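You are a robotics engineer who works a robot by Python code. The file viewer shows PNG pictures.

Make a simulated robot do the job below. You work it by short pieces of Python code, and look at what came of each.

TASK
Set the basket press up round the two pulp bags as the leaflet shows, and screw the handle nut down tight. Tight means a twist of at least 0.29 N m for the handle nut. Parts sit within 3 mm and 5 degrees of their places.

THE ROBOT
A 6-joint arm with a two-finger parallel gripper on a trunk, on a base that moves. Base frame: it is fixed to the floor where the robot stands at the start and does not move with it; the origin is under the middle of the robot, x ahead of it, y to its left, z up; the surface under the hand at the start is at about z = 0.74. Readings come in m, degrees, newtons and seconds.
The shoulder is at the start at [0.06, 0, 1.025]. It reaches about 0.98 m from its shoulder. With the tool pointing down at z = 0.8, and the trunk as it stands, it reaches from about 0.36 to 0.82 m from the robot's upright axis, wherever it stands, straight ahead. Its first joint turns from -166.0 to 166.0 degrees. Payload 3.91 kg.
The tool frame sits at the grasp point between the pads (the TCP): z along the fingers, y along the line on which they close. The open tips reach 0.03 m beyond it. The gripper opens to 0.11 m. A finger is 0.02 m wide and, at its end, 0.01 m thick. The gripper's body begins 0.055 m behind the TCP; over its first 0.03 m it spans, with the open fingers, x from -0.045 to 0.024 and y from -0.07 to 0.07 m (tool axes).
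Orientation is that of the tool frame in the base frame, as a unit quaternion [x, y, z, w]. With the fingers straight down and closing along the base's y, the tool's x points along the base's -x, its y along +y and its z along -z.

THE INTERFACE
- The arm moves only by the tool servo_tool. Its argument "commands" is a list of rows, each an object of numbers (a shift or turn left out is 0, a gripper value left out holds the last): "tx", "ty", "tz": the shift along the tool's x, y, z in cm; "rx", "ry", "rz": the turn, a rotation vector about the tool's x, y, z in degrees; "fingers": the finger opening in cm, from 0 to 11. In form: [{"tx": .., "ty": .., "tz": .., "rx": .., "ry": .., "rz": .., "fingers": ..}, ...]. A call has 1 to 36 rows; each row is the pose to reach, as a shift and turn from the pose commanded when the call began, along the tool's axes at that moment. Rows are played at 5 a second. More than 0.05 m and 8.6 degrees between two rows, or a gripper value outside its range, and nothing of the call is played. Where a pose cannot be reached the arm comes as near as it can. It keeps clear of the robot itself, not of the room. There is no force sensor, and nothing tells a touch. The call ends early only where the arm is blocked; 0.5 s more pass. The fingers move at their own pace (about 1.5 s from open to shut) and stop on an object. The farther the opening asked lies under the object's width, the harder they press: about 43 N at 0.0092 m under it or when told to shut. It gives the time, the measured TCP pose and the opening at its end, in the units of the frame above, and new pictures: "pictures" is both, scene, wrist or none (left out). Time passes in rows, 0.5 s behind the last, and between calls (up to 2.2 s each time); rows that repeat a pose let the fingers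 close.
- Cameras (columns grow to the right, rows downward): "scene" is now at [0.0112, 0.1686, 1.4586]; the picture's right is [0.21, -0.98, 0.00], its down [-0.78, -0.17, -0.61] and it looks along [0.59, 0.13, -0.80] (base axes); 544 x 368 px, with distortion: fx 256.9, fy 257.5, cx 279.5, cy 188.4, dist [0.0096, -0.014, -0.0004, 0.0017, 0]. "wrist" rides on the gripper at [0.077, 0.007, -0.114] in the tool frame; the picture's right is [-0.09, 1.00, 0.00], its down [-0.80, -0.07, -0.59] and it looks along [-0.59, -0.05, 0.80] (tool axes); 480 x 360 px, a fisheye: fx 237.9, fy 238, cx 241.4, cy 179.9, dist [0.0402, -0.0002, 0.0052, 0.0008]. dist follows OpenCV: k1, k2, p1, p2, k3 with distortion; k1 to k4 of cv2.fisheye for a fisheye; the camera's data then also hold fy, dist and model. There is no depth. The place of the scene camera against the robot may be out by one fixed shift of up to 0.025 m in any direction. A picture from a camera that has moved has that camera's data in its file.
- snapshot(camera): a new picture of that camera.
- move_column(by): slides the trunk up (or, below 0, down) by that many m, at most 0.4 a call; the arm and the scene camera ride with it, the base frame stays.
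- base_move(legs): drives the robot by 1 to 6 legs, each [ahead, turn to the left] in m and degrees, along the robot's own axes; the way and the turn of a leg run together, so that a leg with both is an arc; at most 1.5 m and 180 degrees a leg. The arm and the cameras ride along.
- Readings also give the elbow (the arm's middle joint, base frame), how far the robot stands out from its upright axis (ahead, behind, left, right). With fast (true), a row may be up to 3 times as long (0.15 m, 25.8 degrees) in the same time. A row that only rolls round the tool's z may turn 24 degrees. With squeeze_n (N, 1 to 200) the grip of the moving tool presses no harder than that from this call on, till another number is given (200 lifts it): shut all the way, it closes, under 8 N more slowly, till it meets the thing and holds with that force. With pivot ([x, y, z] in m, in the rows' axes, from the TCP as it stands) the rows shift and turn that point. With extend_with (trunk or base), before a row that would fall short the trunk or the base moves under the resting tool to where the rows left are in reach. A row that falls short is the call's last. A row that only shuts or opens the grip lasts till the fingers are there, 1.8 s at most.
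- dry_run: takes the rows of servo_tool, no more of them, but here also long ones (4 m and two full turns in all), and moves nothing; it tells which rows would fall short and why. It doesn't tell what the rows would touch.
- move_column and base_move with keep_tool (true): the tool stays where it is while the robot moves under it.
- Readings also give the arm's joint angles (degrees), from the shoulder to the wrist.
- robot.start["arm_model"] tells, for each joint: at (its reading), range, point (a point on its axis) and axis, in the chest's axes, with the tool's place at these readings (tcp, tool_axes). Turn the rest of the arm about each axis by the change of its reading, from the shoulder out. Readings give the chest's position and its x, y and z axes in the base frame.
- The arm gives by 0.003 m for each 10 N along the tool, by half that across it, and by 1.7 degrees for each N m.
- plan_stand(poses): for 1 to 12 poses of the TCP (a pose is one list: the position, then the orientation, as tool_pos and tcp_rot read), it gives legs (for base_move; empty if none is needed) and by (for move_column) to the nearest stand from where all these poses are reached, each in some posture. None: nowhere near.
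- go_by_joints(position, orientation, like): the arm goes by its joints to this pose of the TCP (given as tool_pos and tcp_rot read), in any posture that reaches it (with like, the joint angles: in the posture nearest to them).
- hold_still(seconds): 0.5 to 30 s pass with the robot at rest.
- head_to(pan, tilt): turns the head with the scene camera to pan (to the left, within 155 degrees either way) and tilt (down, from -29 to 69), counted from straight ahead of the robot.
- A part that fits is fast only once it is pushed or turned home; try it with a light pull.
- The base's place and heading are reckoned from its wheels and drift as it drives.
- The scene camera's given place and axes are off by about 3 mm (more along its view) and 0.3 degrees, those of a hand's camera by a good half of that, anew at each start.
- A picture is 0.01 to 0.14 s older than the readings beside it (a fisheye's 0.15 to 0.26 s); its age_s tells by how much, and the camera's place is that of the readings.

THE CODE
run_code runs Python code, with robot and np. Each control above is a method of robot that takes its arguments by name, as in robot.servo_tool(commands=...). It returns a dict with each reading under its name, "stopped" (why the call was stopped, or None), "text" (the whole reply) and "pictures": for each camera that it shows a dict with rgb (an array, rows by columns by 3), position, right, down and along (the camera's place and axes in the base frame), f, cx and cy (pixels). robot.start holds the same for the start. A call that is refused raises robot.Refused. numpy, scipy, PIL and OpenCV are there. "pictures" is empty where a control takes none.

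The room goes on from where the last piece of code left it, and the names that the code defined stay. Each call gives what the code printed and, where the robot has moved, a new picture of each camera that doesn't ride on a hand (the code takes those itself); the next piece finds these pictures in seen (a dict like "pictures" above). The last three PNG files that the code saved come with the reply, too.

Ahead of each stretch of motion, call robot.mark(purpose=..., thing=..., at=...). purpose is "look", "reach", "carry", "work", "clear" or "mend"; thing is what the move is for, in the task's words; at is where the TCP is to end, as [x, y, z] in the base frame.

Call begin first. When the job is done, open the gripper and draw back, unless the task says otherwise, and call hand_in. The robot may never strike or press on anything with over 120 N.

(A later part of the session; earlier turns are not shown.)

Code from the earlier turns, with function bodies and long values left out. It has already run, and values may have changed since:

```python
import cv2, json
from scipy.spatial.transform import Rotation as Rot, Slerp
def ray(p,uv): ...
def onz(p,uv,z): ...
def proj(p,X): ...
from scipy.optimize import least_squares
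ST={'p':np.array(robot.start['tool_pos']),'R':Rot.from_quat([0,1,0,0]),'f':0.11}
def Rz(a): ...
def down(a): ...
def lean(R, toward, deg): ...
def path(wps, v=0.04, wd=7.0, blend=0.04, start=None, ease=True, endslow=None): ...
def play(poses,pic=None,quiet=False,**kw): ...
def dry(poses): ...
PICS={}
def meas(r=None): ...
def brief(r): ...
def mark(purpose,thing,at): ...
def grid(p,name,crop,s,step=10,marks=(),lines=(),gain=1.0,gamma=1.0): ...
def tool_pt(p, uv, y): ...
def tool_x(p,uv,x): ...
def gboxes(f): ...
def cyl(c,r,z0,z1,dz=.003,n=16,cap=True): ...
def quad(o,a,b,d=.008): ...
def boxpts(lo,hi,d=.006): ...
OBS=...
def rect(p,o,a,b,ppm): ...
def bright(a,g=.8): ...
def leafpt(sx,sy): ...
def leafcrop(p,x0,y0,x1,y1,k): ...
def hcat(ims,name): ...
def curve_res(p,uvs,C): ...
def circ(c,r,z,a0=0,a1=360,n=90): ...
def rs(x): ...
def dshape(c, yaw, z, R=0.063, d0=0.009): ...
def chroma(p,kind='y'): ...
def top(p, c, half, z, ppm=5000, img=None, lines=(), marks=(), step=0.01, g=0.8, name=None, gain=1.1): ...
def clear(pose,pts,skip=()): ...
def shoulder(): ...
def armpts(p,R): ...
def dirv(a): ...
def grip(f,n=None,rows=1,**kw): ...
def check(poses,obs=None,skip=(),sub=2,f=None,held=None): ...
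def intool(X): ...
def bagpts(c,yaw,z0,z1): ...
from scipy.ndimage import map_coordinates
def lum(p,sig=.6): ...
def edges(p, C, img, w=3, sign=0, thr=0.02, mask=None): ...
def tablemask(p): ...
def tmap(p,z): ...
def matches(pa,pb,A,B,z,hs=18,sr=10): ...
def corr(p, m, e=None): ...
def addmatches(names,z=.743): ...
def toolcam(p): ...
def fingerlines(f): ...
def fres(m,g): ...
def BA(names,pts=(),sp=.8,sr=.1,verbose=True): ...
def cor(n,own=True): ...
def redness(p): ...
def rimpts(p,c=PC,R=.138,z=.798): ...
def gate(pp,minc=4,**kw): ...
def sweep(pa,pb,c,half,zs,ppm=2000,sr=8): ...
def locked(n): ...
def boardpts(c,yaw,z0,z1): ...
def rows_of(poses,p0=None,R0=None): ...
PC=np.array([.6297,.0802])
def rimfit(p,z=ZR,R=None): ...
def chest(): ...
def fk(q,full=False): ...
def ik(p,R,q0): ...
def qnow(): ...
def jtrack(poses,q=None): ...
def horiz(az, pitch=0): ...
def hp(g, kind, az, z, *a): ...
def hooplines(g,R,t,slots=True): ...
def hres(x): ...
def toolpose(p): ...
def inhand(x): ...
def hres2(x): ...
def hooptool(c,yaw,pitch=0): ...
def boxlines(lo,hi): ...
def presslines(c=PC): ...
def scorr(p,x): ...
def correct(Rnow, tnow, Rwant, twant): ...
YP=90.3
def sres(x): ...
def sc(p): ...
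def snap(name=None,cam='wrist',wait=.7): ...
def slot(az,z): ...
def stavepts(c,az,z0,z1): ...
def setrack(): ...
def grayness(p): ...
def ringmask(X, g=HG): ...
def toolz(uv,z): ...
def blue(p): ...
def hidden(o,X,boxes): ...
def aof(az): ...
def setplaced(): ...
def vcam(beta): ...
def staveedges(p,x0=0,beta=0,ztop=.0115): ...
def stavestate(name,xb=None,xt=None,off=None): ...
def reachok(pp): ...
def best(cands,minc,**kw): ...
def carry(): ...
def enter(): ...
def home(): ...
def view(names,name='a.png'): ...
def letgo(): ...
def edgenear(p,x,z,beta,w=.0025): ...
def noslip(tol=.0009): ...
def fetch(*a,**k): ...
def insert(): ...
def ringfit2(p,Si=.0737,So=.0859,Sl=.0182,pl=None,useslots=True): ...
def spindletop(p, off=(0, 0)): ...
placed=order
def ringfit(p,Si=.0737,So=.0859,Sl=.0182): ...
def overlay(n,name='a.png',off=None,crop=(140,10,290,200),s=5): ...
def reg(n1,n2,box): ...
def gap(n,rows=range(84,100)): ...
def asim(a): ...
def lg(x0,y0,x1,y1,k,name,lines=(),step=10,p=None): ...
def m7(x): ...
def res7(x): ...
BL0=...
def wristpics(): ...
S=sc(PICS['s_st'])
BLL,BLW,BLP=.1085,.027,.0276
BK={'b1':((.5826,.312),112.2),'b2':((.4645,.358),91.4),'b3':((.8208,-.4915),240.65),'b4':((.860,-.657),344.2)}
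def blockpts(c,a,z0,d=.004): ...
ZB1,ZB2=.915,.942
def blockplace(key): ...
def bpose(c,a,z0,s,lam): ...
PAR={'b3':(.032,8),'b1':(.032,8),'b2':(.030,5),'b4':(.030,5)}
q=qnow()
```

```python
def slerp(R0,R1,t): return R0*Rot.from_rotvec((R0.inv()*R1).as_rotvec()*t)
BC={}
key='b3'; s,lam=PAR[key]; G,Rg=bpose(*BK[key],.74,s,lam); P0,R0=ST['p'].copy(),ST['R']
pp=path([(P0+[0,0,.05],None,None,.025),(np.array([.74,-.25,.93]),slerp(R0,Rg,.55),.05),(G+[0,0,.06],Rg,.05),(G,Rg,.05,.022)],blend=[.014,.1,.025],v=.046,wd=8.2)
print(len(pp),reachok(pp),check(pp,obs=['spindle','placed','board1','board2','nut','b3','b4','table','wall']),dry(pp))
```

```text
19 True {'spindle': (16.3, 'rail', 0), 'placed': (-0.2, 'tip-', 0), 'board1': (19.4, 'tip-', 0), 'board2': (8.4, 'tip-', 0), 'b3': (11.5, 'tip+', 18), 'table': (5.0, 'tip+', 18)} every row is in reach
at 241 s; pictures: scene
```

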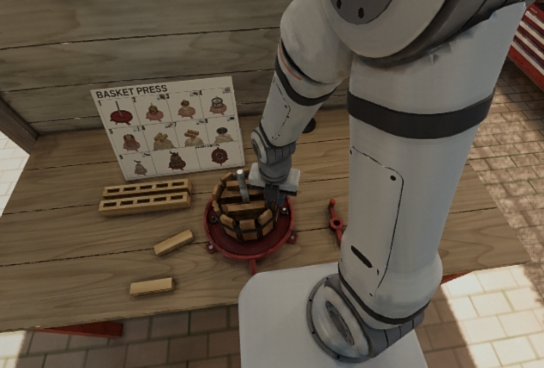

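```python
mark('reach','block',G); play(pp); snap('b3a')
p=cor('b3a')
def blocklines(c,a,z0):
    T=Rz(a).apply([(-BLL/2,-BLW/2,0),(BLL/2,-BLW/2,0),(BLL/2,BLW/2,0),(-BLL/2,BLW/2,0),(-BLL/2,-BLW/2,0)])+np.r_[c[:2],z0+BLW]; return [T]
grid(p,'a.png',(140,0,340,220),4,step=20,gamma=.8,lines=blocklines(*BK['b3'],.74))
```

```text
t 245.6 pos [ 0.8349 -0.4629  0.7768] err mm [-1.6  0.7  0.8] deg [ 0.4 -0.2 -0.1] open 0.0491 J [32.3, 59.0, 0.0, 82.4, -12.4, 38.9, -82.7] chestz 1.0722
at 246 s; pictures: scene, a.png
```

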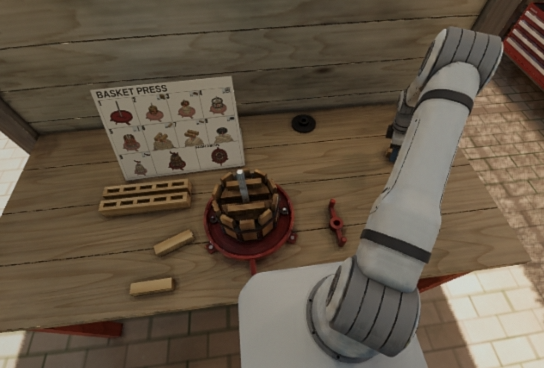

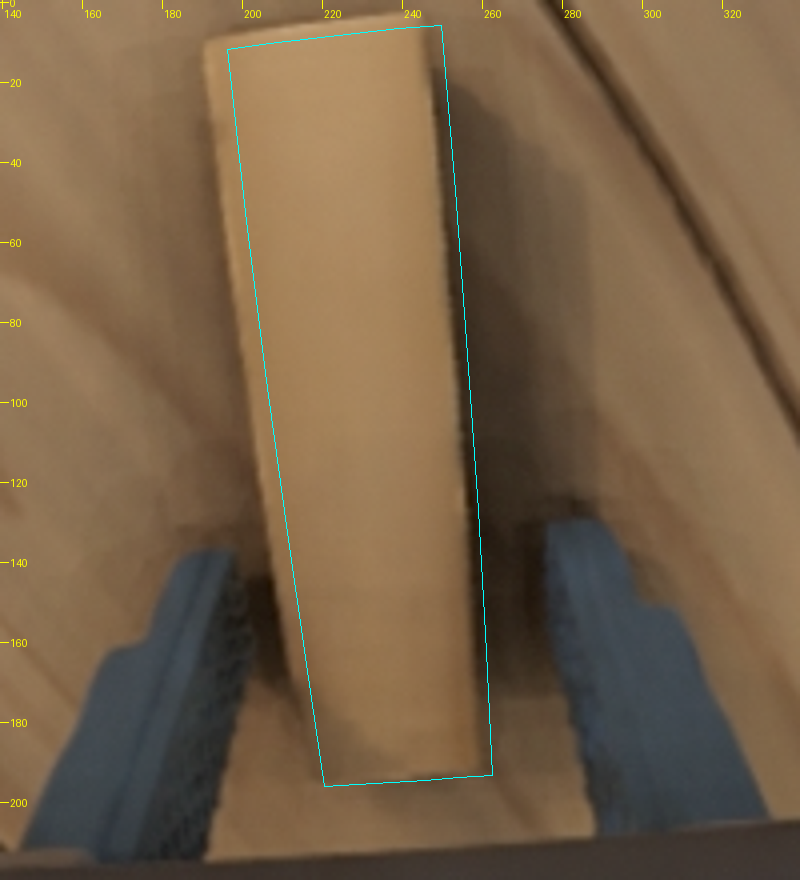

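```python
snap('s_staves',cam='scene')
r=grip(0.0,30); snap('b3b')
S=sc(PICS['s_staves'])
L=[Rz(a+YP-90).apply([(-.006,-.0178,0),(.006,-.0178,0),(.006,.0178,0),(-.006,.0178,0),(-.006,-.0178,0)])+slot(a,.9165) for a in placed]
hcat([grid(S,None,(200,160,300,260),6,gamma=.6,step=20,lines=L),grid(S,None,(200,160,300,260),6,gamma=.6,step=20)],'a.png')
grid(cor('b3b'),'b.png',(140,0,340,220),4,step=20,gamma=.8)
```

```text
t 246.9 pos [ 0.835  -0.4631  0.7769] err mm [-1.4  0.5  0.9] deg [ 0.4 -0.2 -0.1] open 0.0271 J [32.3, 59.0, 0.0, 82.3, -12.3, 38.9, -82.7] chestz 1.0722
at 247 s; pictures: scene, a.png, b.png
```

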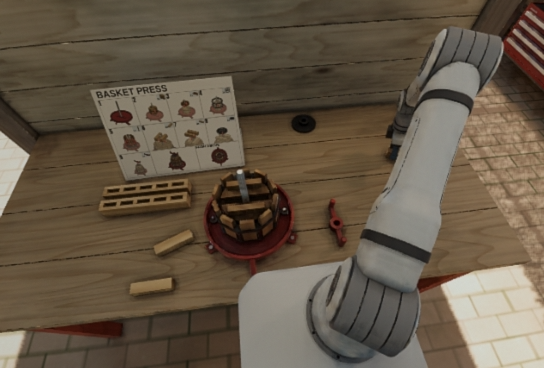

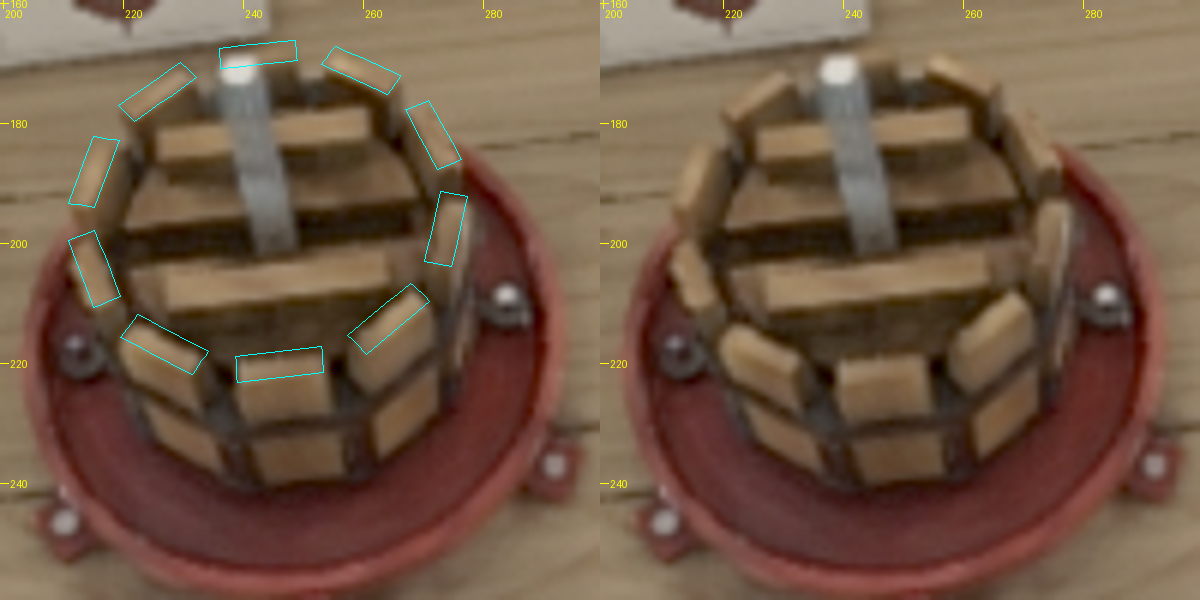

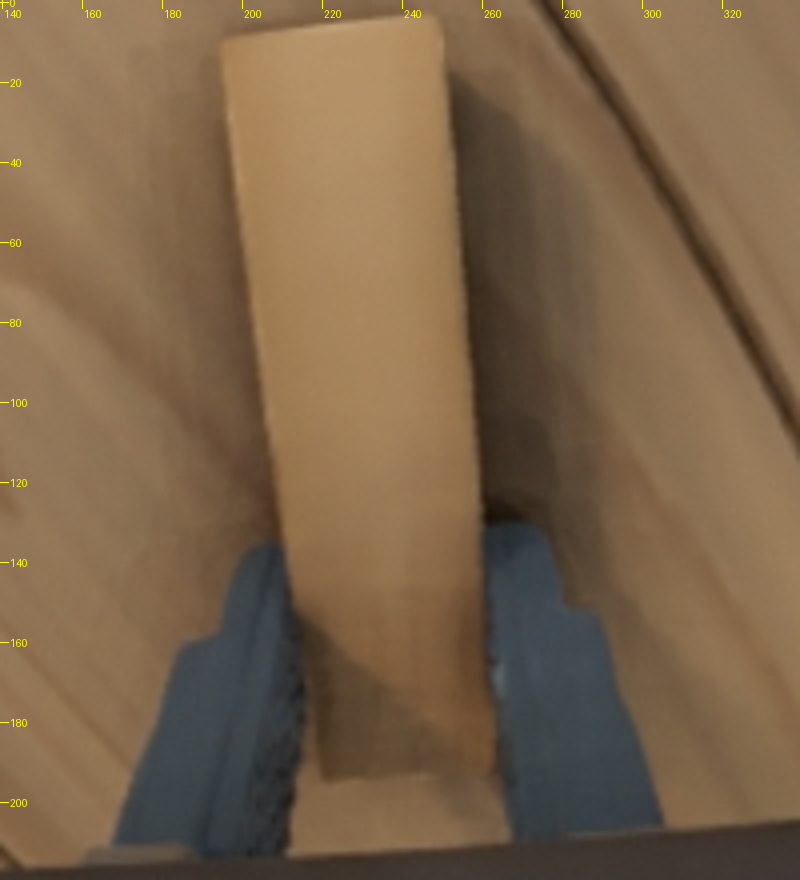

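```python
def edgepts(img,C,segs,w=.003,n=9,sig=.6):
    # segs: (A,B,normal) in 3D; returns the picture points of the strongest colour step across each segment
    a=cv2.GaussianBlur(img.astype(np.float32),(0,0),sig); out=[]; s=np.arange(-w,w+1e-9,w/30)
    for k,(A,B,N) in enumerate(segs):
        A,B,N=map(np.array,(A,B,N)); Ln=np.linalg.norm(B-A); m=max(2,int(Ln/.006)); 
        for t in (np.arange(m)+.5)/m:
            V=0
            for dt in np.linspace(-.4,.4,5)/m:
                q=proj(C,A+(B-A)*(t+dt)+s[:,None]*N); V=V+np.stack([map_coordinates(a[...,c],[q[:,1],q[:,0]],order=1,mode='nearest') for c in range(3)],1)/5
            g=np.linalg.norm(np.gradient(V,axis=0),axis=1); g=np.convolve(g,np.ones(3)/3,'same'); i=g.argmax()
            if i<2 or i>len(g)-3: continue
            ww=np.maximum(g-.6*g[i],0)*(np.abs(np.arange(len(g))-i)<9); X=A+(B-A)*t+N*(s@ww/ww.sum()); q=proj(C,X)
            if 1<q[1]<359 and 1<q[0]<479: out.append((k,q,g[i]))
    return out
def blockfit(n,lam,x0,L=None,W=.028,show=None):
    # block's top face in the level frame at the TCP: x (centre), y, z, yaw
    C=vcam(-lam); img=PICS[n]['rgb']; x=np.array(list(x0)+[L or .11])
    def frame(x): return Rot.from_euler('z',x[3]),np.array(x[:3]),(L or x[4])
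    for w in(.003,.0016):
        R_,t,Ln=frame(x); T=lambda v:R_.apply(v)+t; h=Ln/2
        segs=[(T([h,-.009,0]),T([h,.009,0]),R_.apply([1,0,0])),(T([-h,-.008,0]),T([-h,.008,0]),R_.apply([-1,0,0])),(T([-.015,W/2,0]),T([h-.005,W/2,0]),R_.apply([0,1,0])),(T([-.015,-W/2,0]),T([h-.005,-W/2,0]),R_.apply([0,-1,0]))]
        E=edgepts(img,C,segs,w)
        def res(x):
            R_,t,Ln=frame(x); o=[]
            for k,q,g in E:
                X=R_.inv().apply(onz(C,q,t[2])-t); o.append([X[0]-Ln/2,-X[0]-Ln/2,X[1]-W/2,-X[1]-W/2][k]*(2 if k<2 else 1))
            return np.r_[np.array(o)*1000,(x[4]-.11)*1]
        o=least_squares(res,x,x_scale=[.001,.001,.001,.01,.001],loss='soft_l1',f_scale=.3); x=o.x
    print('  block in hand: x %.1f y %.1f ztop %.1f yaw %.2f L %.1f'%(*(x[:3]*1000),np.degrees(x[3]),(L or x[4])*1000),'rms %.2f'%o.fun.std(),[sum(k==i for k,_,_ in E) for i in range(4)])
    if show:
        R_,t,Ln=frame(x); grid(C|{'rgb':img},show,(140,0,340,220),4,step=20,gamma=.8,lines=[R_.apply([(-Ln/2,-W/2,0),(Ln/2,-W/2,0),(Ln/2,W/2,0),(-Ln/2,W/2,0),(-Ln/2,-W/2,0)])+t])
    return x
x=blockfit('b3b',8,[.033,0,.009,0],show='a.png')
x=blockfit('b3b',8,[.033,0,.009,0],L=.11)
x=blockfit('b3b',8,[.033,0,.009,0],L=.108)
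print(toolpose(cor('b3b'))[0],meas()[0])
```

```text
block in hand: x 34.0 y -0.0 ztop 10.3 yaw -0.31 L 108.9 rms 0.19 [2, 2, 10, 10]
  block in hand: x 33.7 y -0.1 ztop 11.3 yaw -0.30 L 110.0 rms 0.25 [2, 2, 10, 10]
  block in hand: x 34.2 y 0.0 ztop 9.5 yaw -0.30 L 108.0 rms 0.23 [2, 2, 10, 10]
[ 0.8369 -0.4633  0.7774] [ 0.835  -0.4631  0.7769]
at 247 s; pictures: a.png
```

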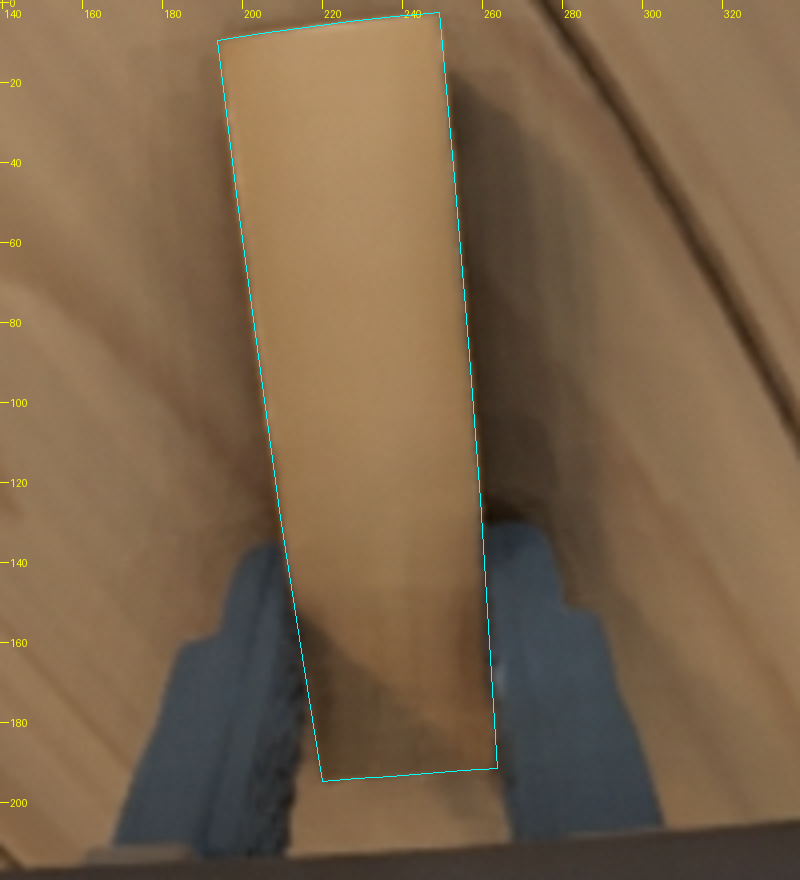

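```python
BLL,BLW,BLP=.109,.028,.028; ZB2=ZB1+.028
def blockhold(key,n):
    s,lam=PAR[key]; x=blockfit(n,lam,[s,0,.009,0],L=BLL); BC.update(key=key,lam=lam,x=x)
    M=Rot.from_euler('y',-lam,degrees=True); BC['Rh']=M*Rot.from_euler('z',x[3]); BC['th']=M.apply([x[0],x[1],x[2]+BLW])   # bottom centre in the tool frame
    BC['held']=BC['Rh'].apply(boxpts((-BLL/2,-BLW/2,-BLW),(BLL/2,BLW/2,0),.004))+BC['th']
def toolfor(c,a,z):
    R_=down(a)*BC['Rh'].inv(); return np.r_[c[:2],z]-R_.apply(BC['th']),R_
blockhold('b3','b3b'); OBS.pop('b3')
c,a,z=blockplace('b3'); side=dirv(-90)[:2]
H,RH=toolfor(c+side*.003,a,z+.009); P0,R0=ST['p'].copy(),ST['R']
w=[(P0+[0,0,.05],None,None,.028),(np.array([.75,-.2,.97]),slerp(R0,RH,.7)),(H+[0,-.035,.03],RH),(H,RH,None,.016)]
pp=path(w,blend=[.02,.1,.02],v=.046,wd=8.2)
print(len(pp),reachok(pp),check(pp,obs=['spindle','placed','board1','board2','nut','b4','wall'],f=.027,held=BC['held']),dry(pp))
```

```text
block in hand: x 33.9 y -0.0 ztop 10.3 yaw -0.31 L 109.0 rms 0.19 [2, 2, 10, 10]
18 True {'spindle': (11.0, 'rail', 17), 'held/spindle': (8.5, 17), 'placed': (17.9, 'tip-', 17), 'held/placed': (8.2, 17), 'board1': (16.2, 'tip+', 17), 'held/board1': (9.0, 17), 'held/board2': (9.0, 17)} every row is in reach
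at 247 s; pictures: scene
```

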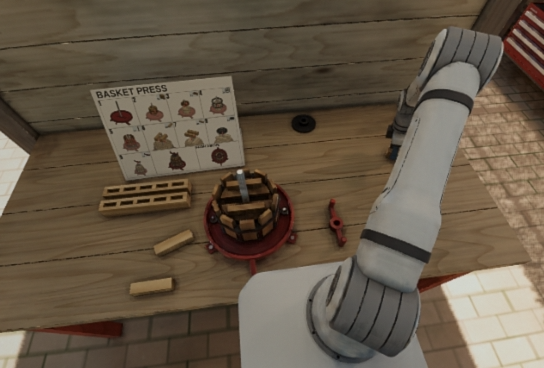

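```python
mark('carry','block',toolfor(c,a,z)[0]); play(pp); snap('b3c'); p=cor('b3c')
blockfit('b3c',8,BC['x'][:4],L=BLL)
def circ(c,r,z,n=24): t=np.linspace(0,2*np.pi,n+1); return np.c_[c[0]+r*np.cos(t),c[1]+r*np.sin(t),np.full(n+1,z)]
def presslines(p,off=(0,0)):
    pc=PC+np.array(off); L=[circ(pc,.0053,1.013),circ(pc,.0083,1.010)]
    d=pc-p['position'][:2]; n=np.array([-d[1],d[0]])/np.linalg.norm(d); D=np.linalg.norm(d); r=.0083
    for s in(-1,1):
        q=pc+s*n*r*np.sqrt(1-(r/D)**2)-d/D*r*r/D; L.append(np.array([[*q,z] for z in np.linspace(.86,1.01,6)]))
    L+=[Rz(a+YP-90).apply([(-.006,-.0178,0),(.006,-.0178,0),(.006,.0178,0),(-.006,.0178,0),(-.006,-.0178,0)])+slot(a,.9165)+np.r_[off,0] for a in placed]
    L+=[Rz(YP-90).apply([(s*.0375-.008,-.048,0),(s*.0375+.008,-.048,0),(s*.0375+.008,.048,0),(s*.0375-.008,.048,0),(s*.0375-.008,-.048,0)])+np.r_[pc,.915] for s in(-1,1)]
    return L
grid(p,'a.png',(140,0,440,220),4,step=20,gamma=.7,lines=presslines(p)); grid(p,'b.png',(140,0,440,220),4,step=20,gamma=.7)
```

```text
t 250.9 pos [0.663  0.0493 0.9631] err mm [-0.8  0.1  0.8] deg [ 0.  -0.2  0.1] open 0.0271 J [-22.9, 17.7, 0.0, 126.2, 4.6, 43.4, 20.0] chestz 1.0722  
  block in hand: x 33.7 y -0.1 ztop 10.1 yaw -0.17 L 109.0 rms 0.17 [2, 2, 10, 10]
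at 251 s; pictures: scene, a.png, b.png
```

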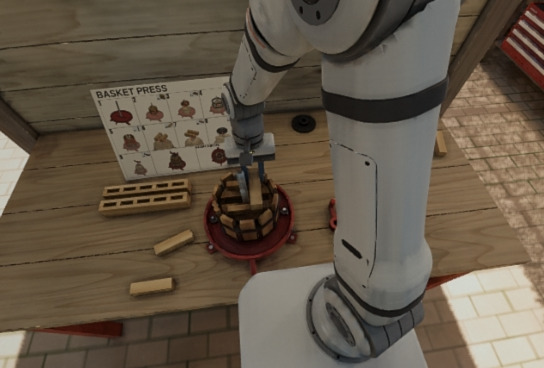

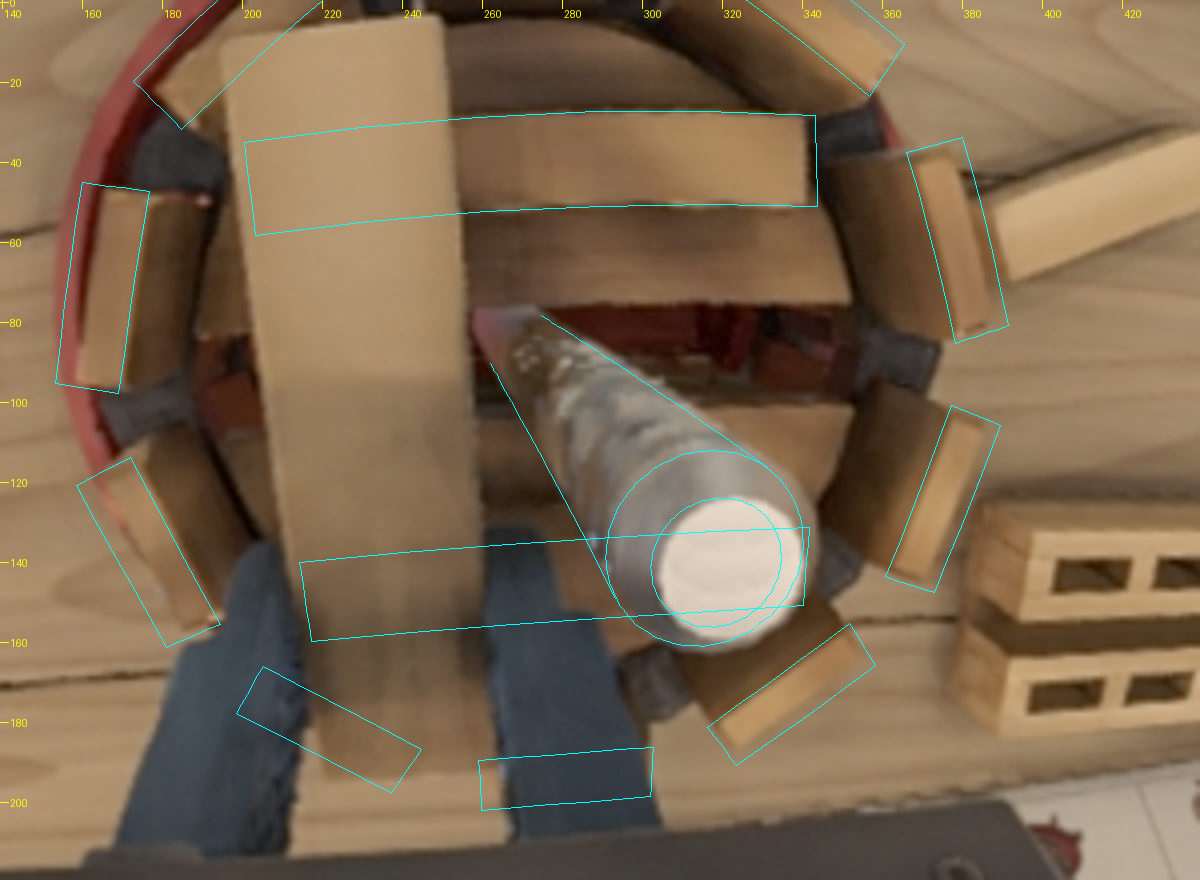

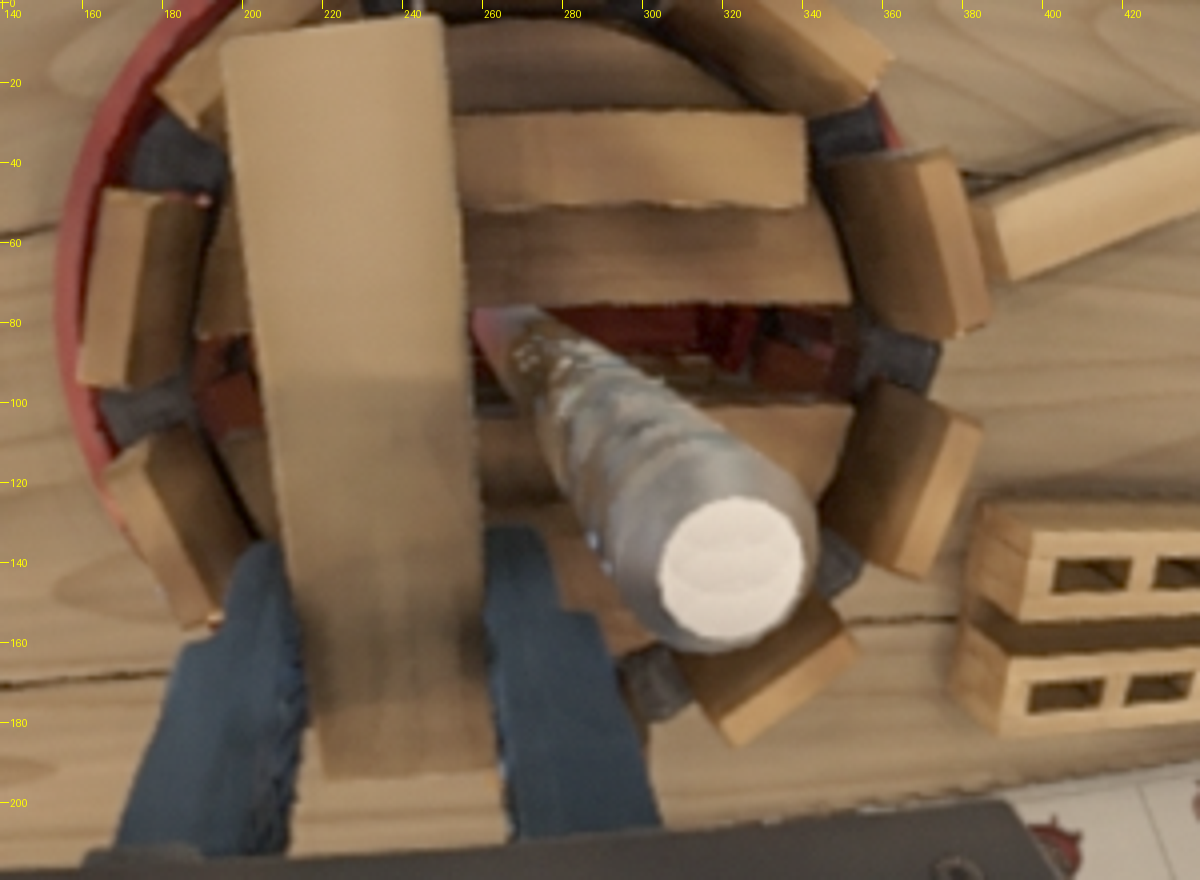

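```python
def spindlefit(n,zlo=.93,zhi=1.005,ztop=1.0135,verbose=True,usetop=True):
    p=cor(n); o_=p['position']; x=np.array([0,0,ztop,.0056,.0083])
    for w in(.0025,.0012):
        pc=PC+x[:2]; d=pc-o_[:2]; D=np.linalg.norm(d); nn=np.array([-d[1],d[0]])/D; r=x[4]; segs=[]
        for s in(-1,1):
            e=s*nn*np.sqrt(1-(r/D)**2)-d/D*r/D; q=pc+r*e; segs.append((np.r_[q,zlo],np.r_[q,zhi],np.r_[e,0]))
        for t in np.arange(0,360,30) if usetop else []:
            e=dirv(t);f=dirv(t+90); c=np.r_[pc,x[2]]+x[3]*e; segs.append((c-f*.0006,c+f*.0006,e))
        E=edgepts(p['rgb'],p,segs,w)
        def res(x):
            o=[]
            for k,q,g in E:
                if k<2:
                    dr=ray(p,q)[:2]; dr=dr/np.linalg.norm(dr); v=PC+x[:2]-o_[:2]; o.append(abs(dr[0]*v[1]-dr[1]*v[0])-x[4])
                else: o.append(np.linalg.norm(onz(p,q,x[2])[:2]-PC-x[:2])-x[3])
            return np.r_[np.array(o)*1000/.3,(x[2]-ztop)/.001,(x[4]-.0083)/.0003,(x[3]-.0056)/.0005]
        o=least_squares(res,x,x_scale=.001,loss='soft_l1'); x=o.x
    if verbose: print('  spindle off',np.round(x[:2]*1000,1),'ztop %.4f rtop %.2f r %.2f'%(x[2],x[3]*1000,x[4]*1000),'rms %.2f'%o.fun.std(),len(E))
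    return x
xs=spindlefit('b3c')
p=cor('b3c'); print(p['position'],toolpose(p)[0],meas()[0],ST['p'])
# stave top corners, outer side and inner side
def stavetops(n,azs,z=.9165):
    p=cor(n); segs=[]
    for a in azs:
        er,et=dirv(a+.3),dirv(a+90.3); c=slot(a,z)
        segs+=[(c+et*.0178-er*.004,c+et*.0178+er*.001,et),(c-et*.0178-er*.004,c-et*.0178+er*.001,-et),(c+er*.004-et*.013,c+er*.004+et*.013,er)]
    E=edgepts(p['rgb'],p,segs,.003)
    for i,(A,B,N) in enumerate(segs):
        v=[(onz(p,q,z)-A)@N*1000 for k,q,g in E if k==i]; print(azs[i//3],['t+','t-','out'][i%3],np.round(v,1))
stavetops('b3c',[252,-72,108,72,36])
```

```text
spindle off [0.2 1. ] ztop 1.0142 rtop 5.78 r 8.67 rms 0.69 47
[0.6049 0.0594 1.081 ] [0.6633 0.0506 0.9626] [0.663  0.0493 0.9631] [0.6638 0.0492 0.9623]
252 t+ [-0.7 -0.8]
252 t- [-0.4 -0.5]
252 out [-2.2 -2.  -2.1 -2.2]
-72 t+ [1.5 1.2]
-72 t- [ 0.9 -2.5]
-72 out [-0.9 -1.4 -2.6]
108 t+ [-2.6 -2.6]
108 t- [-0.9 -0.9]
108 out [-1.1 -1.  -1.  -0.9]
72 t+ [-2.4 -2.4]
72 t- [-0.6 -2.5]
72 out [-1.1 -1.  -1.1 -1. ]
36 t+ [ 2.4 -0.2]
36 t- [-2.5 -2.4]
36 out [-1.5 -1.5 -1.4 -1.5]
at 251 s; pictures: none, as the robot has not moved
```

```python
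def blockstate(n,off):
    tp,tR=toolpose(cor(n)); Rw=tR*BC['Rh']; tw=tp+tR.apply(BC['th'])-np.r_[off,0]; tw[2]=(tw[2]+(meas()[0]+meas()[1].apply(BC['th']))[2])/2
    c,a,z=blockplace(BC['key']); e=(down(a).inv()*Rw).as_rotvec()
    print('  block off mm',np.round((tw-np.r_[c,z])*1000,1),'deg',np.round(np.degrees(e),2)); return Rw,tw
blockhold('b3','b3c'); Rw,tw=blockstate('b3c',(.0002,.0008))
c,a,z=blockplace('b3')
pp=path([correct(Rw,tw,down(a),np.r_[c,z+.004])+(None,.006),correct(Rw,tw,down(a),np.r_[c,z-.0005])+(None,.003)],blend=.002)
play(pp); snap('b3d'); x=blockfit('b3d',8,BC['x'][:4],L=BLL); xs=spindlefit('b3d'); blockstate('b3d',xs[:2])
p=cor('b3d'); grid(p,'a.png',(140,0,440,220),4,step=20,gamma=.7,lines=presslines(p,xs[:2]))
```

```text
block in hand: x 33.7 y -0.1 ztop 10.1 yaw -0.16 L 109.0 rms 0.16 [2, 2, 10, 10]
  block off mm [-0.5 -2.5  9.7] deg [ 0.02 -0.05  0.09]
t 251.9 pos [0.6629 0.0516 0.9542] err mm [-1.4 -0.2  2.1] deg [ 0.  -0.2  0. ] open 0.0271 J [-23.2, 19.0, 0.0, 126.3, 4.8, 42.0, 20.0] chestz 1.0722  
  block in hand: x 33.9 y -0.1 ztop 10.6 yaw -0.09 L 109.0 rms 0.19 [3, 2, 10, 10]
  spindle off [-1.2 -0.7] ztop 1.0148 rtop 5.84 r 8.78 rms 0.85 48
  block off mm [0.1 0.9 0.5] deg [-0.01 -0.14 -0.01]
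at 252 s; pictures: scene, a.png
```

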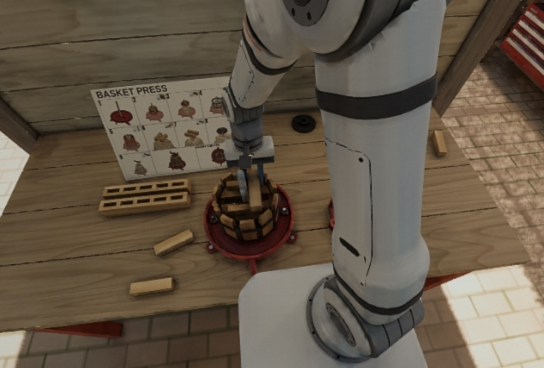

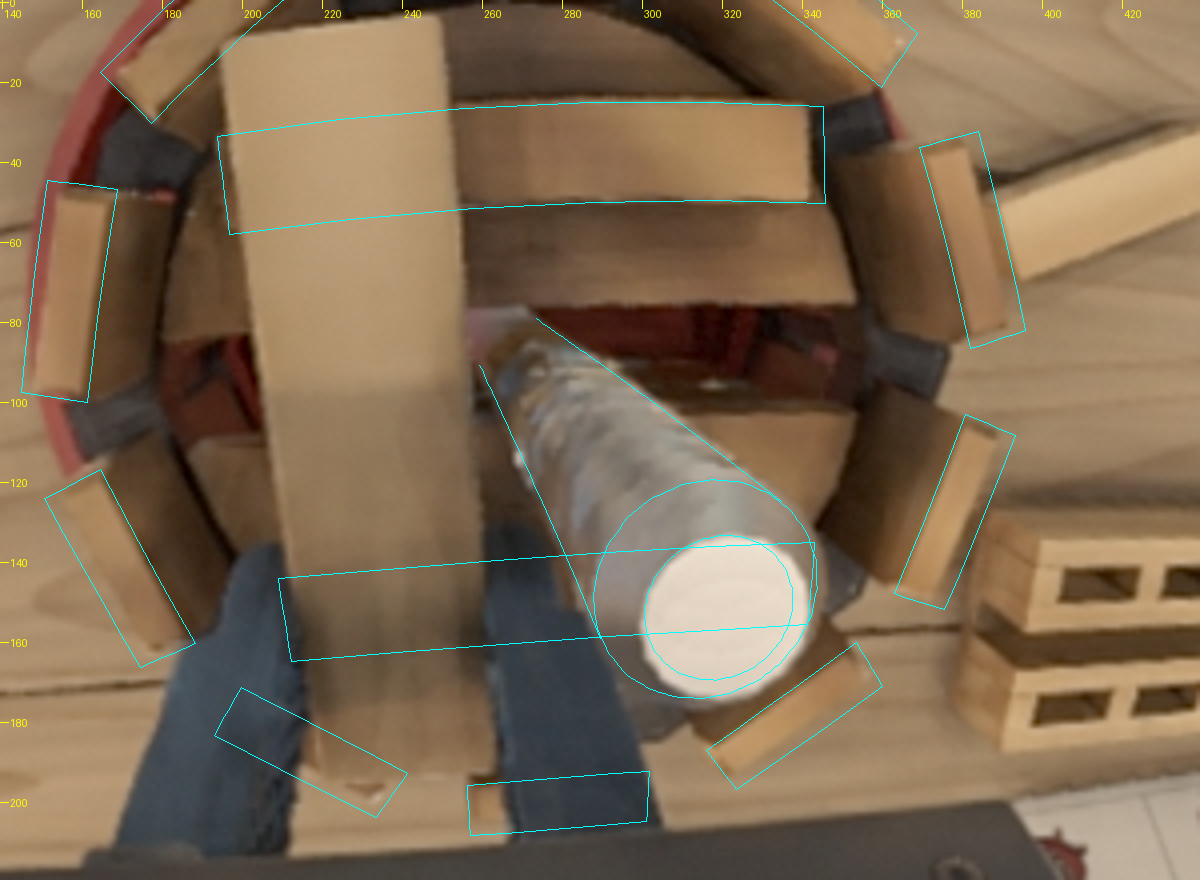

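```python
mark('clear','block',ST['p']+[0,0,.04]); grip(.036); snap('b3e')
x=blockfit('b3e',8,BC['x'][:4],L=BLL)
OBS['p3']=blockpts(*blockplace('b3')[:2],ZB1)
key='b1'; s,lam=PAR[key]; G,Rg=bpose(*BK[key],.74,s,lam); P0,R0=ST['p'].copy(),ST['R']
pp=path([(P0+[.006,0,.045],None,None,.025),(np.array([.70,.13,1.01]),slerp(R0,Rg,.2),.045),(G+[0,.01,.13],slerp(R0,Rg,.9),.05),(G+[0,0,.05],Rg,.05),(G,Rg,.05,.022)],blend=[.014,.04,.05,.02],v=.046,wd=8.2)
print(len(pp),reachok(pp),check(pp,obs=['spindle','placed','p3','b1','b2','table','rack','leaflet','tray']),dry(pp))
```

```text
t 252.7 pos [0.6636 0.0509 0.9515] err mm [-0.7 -0.9 -0.6] deg [ 0.  -0.2 -0.1] open 0.0361 J [-23.0, 19.0, 0.0, 126.3, 4.7, 42.0, 19.9] chestz 1.0722  
  block in hand: x 33.8 y 0.2 ztop 10.8 yaw -0.09 L 109.0 rms 0.17 [2, 2, 10, 10]
15 True {'spindle': (10.5, 'rail', 0), 'placed': (11.7, 'tip-', 0), 'p3': (3.4, 'tip+', 0), 'b1': (11.5, 'tip-', 13), 'table': (5.6, 'tip-', 14), 'tray': (17.6, 'box', 14)} every row is in reach
at 253 s; pictures: scene
```

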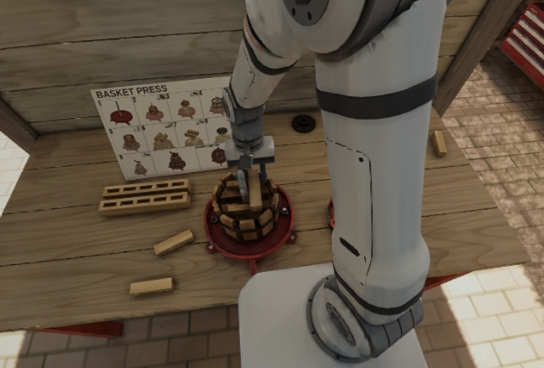

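```python
mark('reach','block',G); play(pp); snap('b1a')
x=blockfit('b1a',8,[.032,0,.009,0],L=BLL,show='a.png')
```

```text
t 256.1 pos [0.5948 0.282  0.7769] err mm [ 0.1 -0.3  0.9] deg [-0.2  0.2 -0.1] open 0.0492 J [-51.4, 46.8, 0.0, 115.1, 26.3, 15.8, 94.9] chestz 1.0722  
  block in hand: x 30.1 y 0.5 ztop 9.8 yaw 0.15 L 109.0 rms 0.15 [2, 2, 10, 10]
at 256 s; pictures: scene, a.png
```

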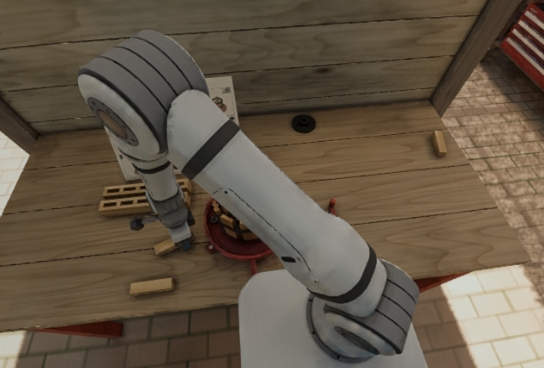

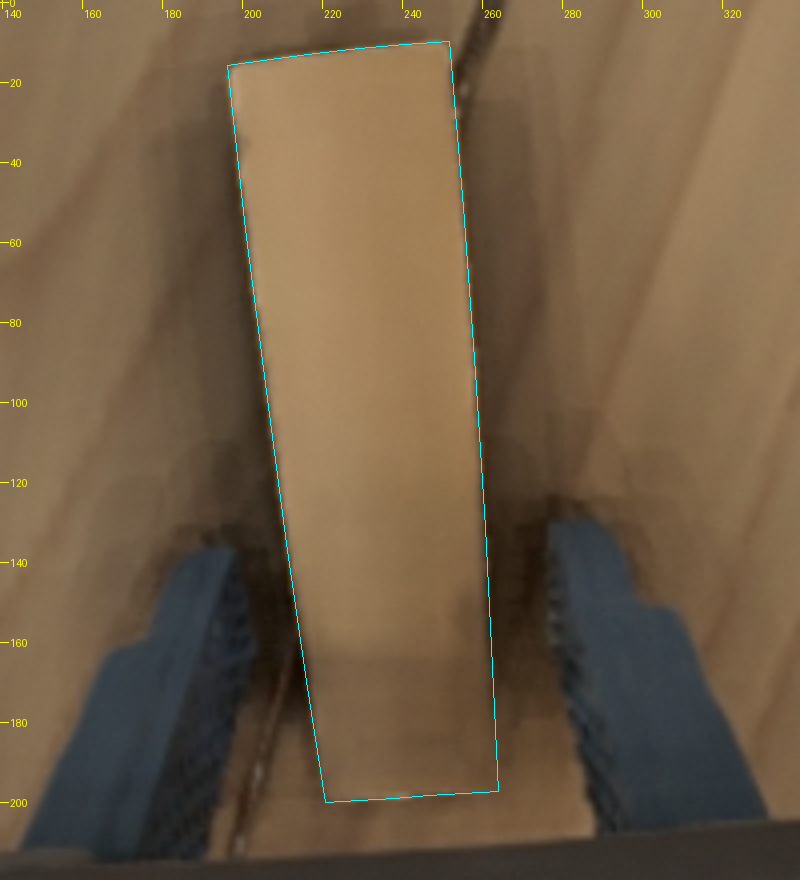

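```python
r=grip(0.0,30); snap('b1b'); blockhold('b1','b1b'); OBS.pop('b1')
OBS['spindle']=cyl(PC,.0086,.78,1.0145)
ZB1=.914; ZB2=ZB1+.028
c,a,z=blockplace('b1'); side=dirv(90)[:2]
H,RH=toolfor(c+side*.003+[.0015,0],a,z+.009); P0,R0=ST['p'].copy(),ST['R']
w=[(P0+[0,0,.04],None,None,.028),(np.array([.63,.25,.965]),slerp(R0,RH,.6)),(H+[.008,.04,.032],RH),(H,RH,None,.016)]
pp=path(w,blend=[.02,.06,.02],v=.046,wd=8.2)
print(len(pp),reachok(pp),check(pp,obs=['spindle','placed','board1','board2','p3','b2','tray','hoop'],f=.027,held=BC['held']),dry(pp))
```

```text
t 257.5 pos [0.595  0.2825 0.7773] err mm [0.4 0.1 1.3] deg [-0.2  0.2 -0.1] open 0.0271 J [-51.4, 46.8, 0.0, 115.1, 26.2, 15.9, 95.0] chestz 1.0722  
  block in hand: x 30.0 y 0.1 ztop 9.0 yaw 0.14 L 109.0 rms 0.14 [2, 2, 10, 10]
14 True {'spindle': (7.7, 'rail', 13), 'held/spindle': (8.5, 13), 'placed': (16.2, 'tip+', 13), 'held/placed': (6.9, 13), 'board1': (13.9, 'tip-', 13), 'held/board1': (8.0, 13), 'held/board2': (8.0, 13), 'p3': (21.5, 'tip-', 13), 'held/p3': (31.0, 13), 'tray': (22.0, 'box', 0), 'held/tray': (26.6, 3)} every row is in reach
at 258 s; pictures: scene
```

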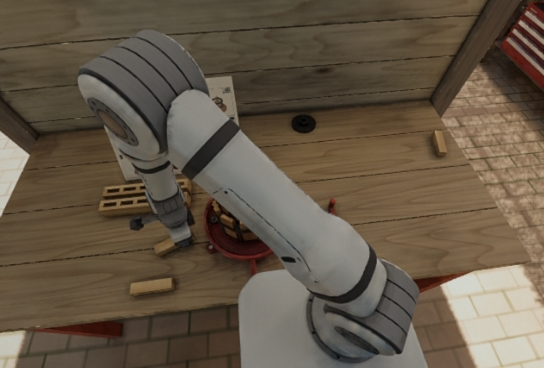

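```python
mark('carry','block',toolfor(c,a,z)[0]); play(pp); snap('b1c'); p=cor('b1c')
blockhold('b1','b1c'); xs=spindlefit('b1c',ztop=1.0143); Rw,tw=blockstate('b1c',xs[:2])
def allblocks(keys,off=(0,0)): return sum([blocklines(blockplace(k)[0]+off,*blockplace(k)[1:]) for k in keys],[])
grid(p,'a.png',(40,0,340,220),4,step=20,gamma=.7,lines=presslines(p,xs[:2])+allblocks(['b3'],xs[:2]))
```

```text
t 260.7 pos [0.6614 0.1123 0.9606] err mm [0.3 0.9 0.6] deg [-0.1  0.   0. ] open 0.0271 J [-30.7, 21.0, 0.0, 121.3, 5.7, 44.8, 26.6] chestz 1.0722  
  block in hand: x 30.3 y 0.1 ztop 9.8 yaw -0.04 L 109.0 rms 0.11 [2, 2, 10, 10]
  spindle off [-0.8 -1.1] ztop 1.0148 rtop 5.77 r 8.48 rms 0.54 48
  block off mm [2.2 5.4 8.9] deg [ 0.22  0.14 -0.25]
at 261 s; pictures: scene, a.png
```

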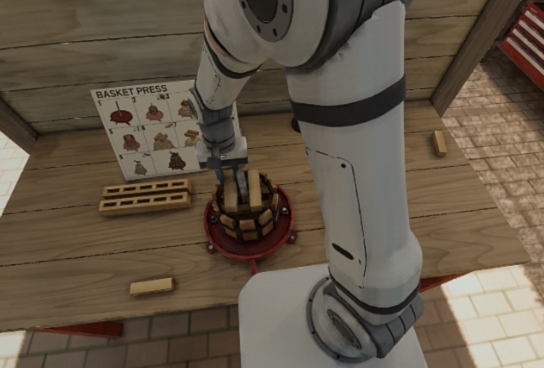

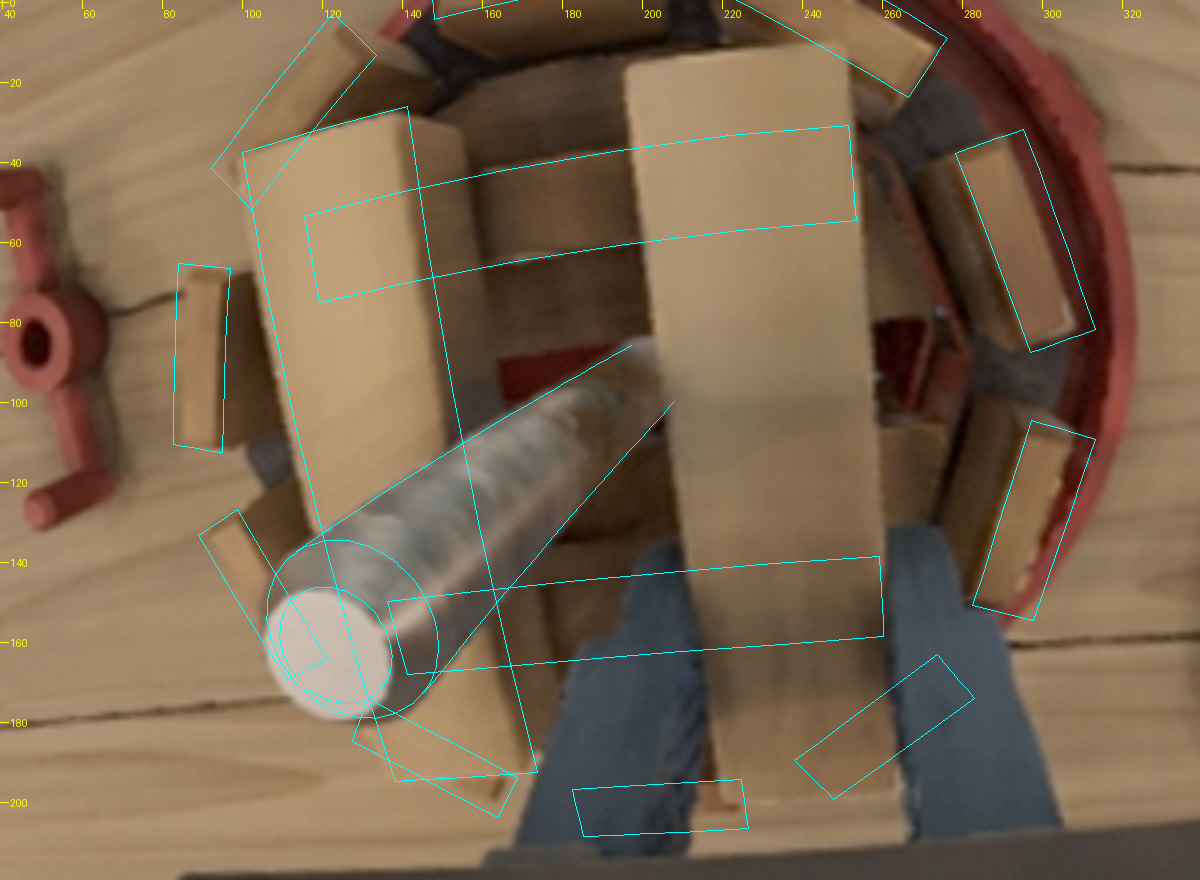

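```python
Rw,tw=blockstate('b1c',(-.0003,-.0015))
c,a,z=blockplace('b1')
pp=path([correct(Rw,tw,down(a),np.r_[c,z+.004])+(None,.006),correct(Rw,tw,down(a),np.r_[c,z-.0003])+(None,.003)],blend=.002)
print(check(pp,obs=['spindle','p3'],f=.036))
play(pp); snap('b1d'); x=blockfit('b1d',8,BC['x'][:4],L=BLL); xs=spindlefit('b1d',ztop=1.013); blockstate('b1d',xs[:2])
p=cor('b1d'); grid(p,'a.png',(40,0,340,220),4,step=20,gamma=.7,lines=presslines(p,xs[:2])+allblocks(['b3','b1'],xs[:2]))
```

```text
block off mm [1.7 5.9 8.9] deg [ 0.22  0.14 -0.25]
{'spindle': (4.8, 'rail', 2), 'p3': (8.7, 'fin-', 4)}
t 261.7 pos [0.6591 0.1062 0.9525] err mm [-0.2  1.   1.6] deg [0.1 0.  0.1] open 0.0271 J [-29.9, 21.3, 0.0, 122.6, 6.4, 43.0, 25.1] chestz 1.0723  
  block in hand: x 30.1 y 0.1 ztop 9.1 yaw -0.04 L 109.0 rms 0.43 [2, 2, 10, 10]
  spindle off [ 0.8 -1.4] ztop 1.0141 rtop 5.94 r 8.92 rms 0.72 48
  block off mm [-1.  -0.   1.2] deg [-0.42  0.02 -0.28]
at 262 s; pictures: scene, a.png
```

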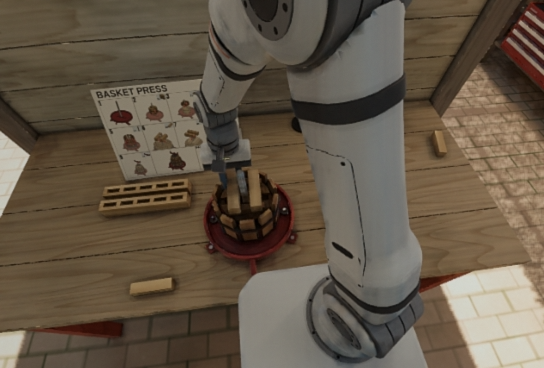

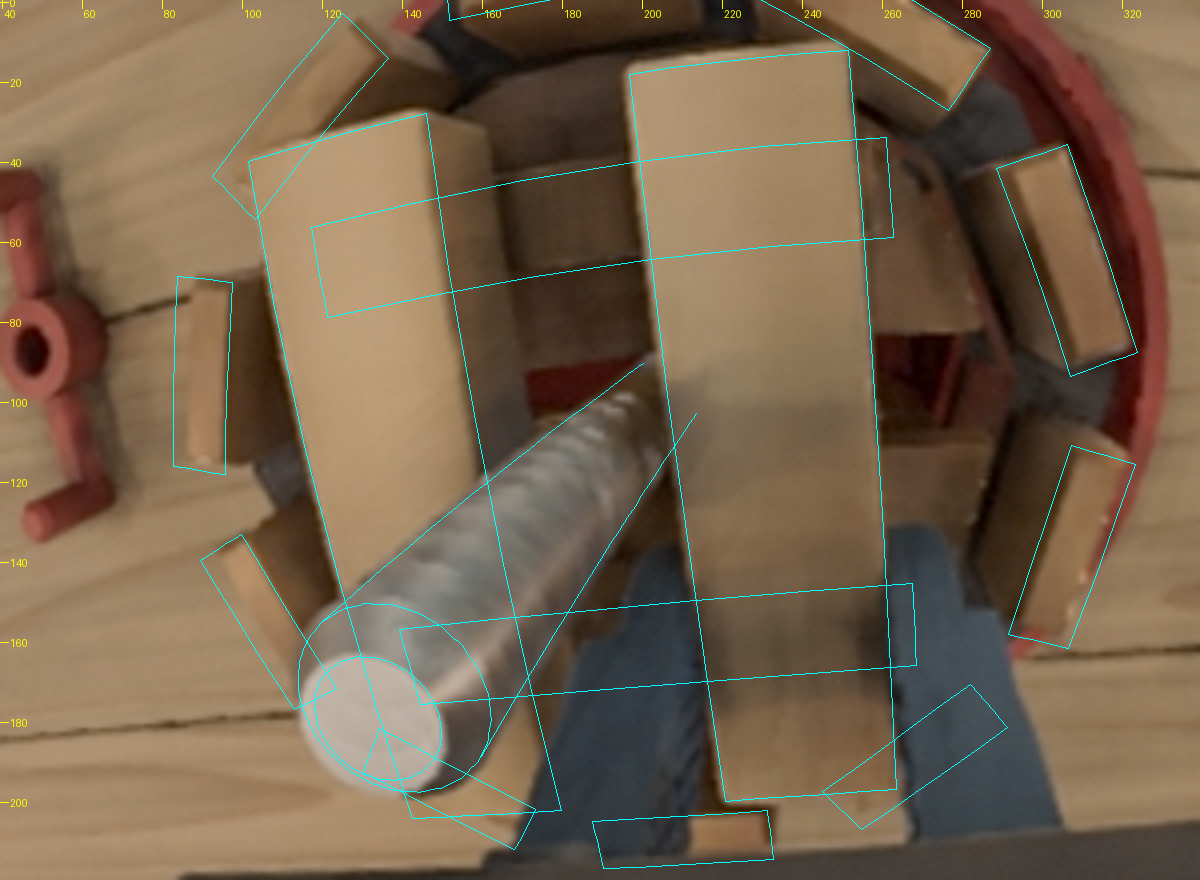

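```python
mark('clear','block',ST['p']+[0,0,.04]); grip(.036); snap('b1e')
x=blockfit('b1e',8,BC['x'][:4],L=BLL)
OBS['p1']=blockpts(*blockplace('b1')[:2],ZB1)
key='b2'; s,lam=PAR[key]; G,Rg=bpose(*BK[key],.74,s,lam); P0,R0=ST['p'].copy(),ST['R']
pp=path([(P0+[.008,0,.045],None,None,.025),(np.array([.63,.22,.99]),slerp(R0,Rg,.35),.05),(G+[0,0,.06],Rg,.05),(G,Rg,.05,.022)],blend=[.014,.06,.025],v=.046,wd=8.2)
print(len(pp),reachok(pp),check(pp,obs=['spindle','placed','p1','p3','b2','table','rack','leaflet','tray','chest']),dry(pp))
```

```text
t 262.5 pos [0.6584 0.1071 0.9534] err mm [-0.9  1.9  2.5] deg [0.1 0.1 0.1] open 0.0361 J [-30.0, 21.3, 0.0, 122.8, 6.4, 42.8, 25.2] chestz 1.0722  
  block in hand: x 29.2 y 0.1 ztop 7.9 yaw 0.00 L 109.0 rms 0.23 [2, 2, 10, 10]
17 True {'spindle': (5.6, 'rail', 0), 'placed': (14.1, 'tip+', 0), 'p1': (0.9, 'tip+', 0), 'p3': (10.9, 'tip-', 0), 'b2': (11.5, 'tip-', 15)} every row is in reach
at 263 s; pictures: scene
```

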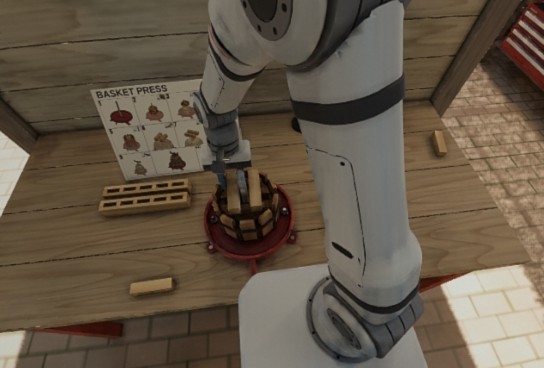

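```python
mark('reach','block',G); play(pp); snap('b2a')
x=blockfit('b2a',5,[.030,0,.009,0],L=BLL,show='a.png')
```

```text
t 266.3 pos [0.4644 0.3276 0.7766] err mm [-0.9 -0.4  0.6] deg [-0.  -0.   0.1] open 0.05 J [-70.3, 45.4, 0.0, 119.0, 9.4, 11.1, 150.3] chestz 1.0722  
  block in hand: x 30.4 y 0.4 ztop 11.2 yaw 0.46 L 109.0 rms 0.13 [2, 2, 10, 10]
at 266 s; pictures: scene, a.png
```

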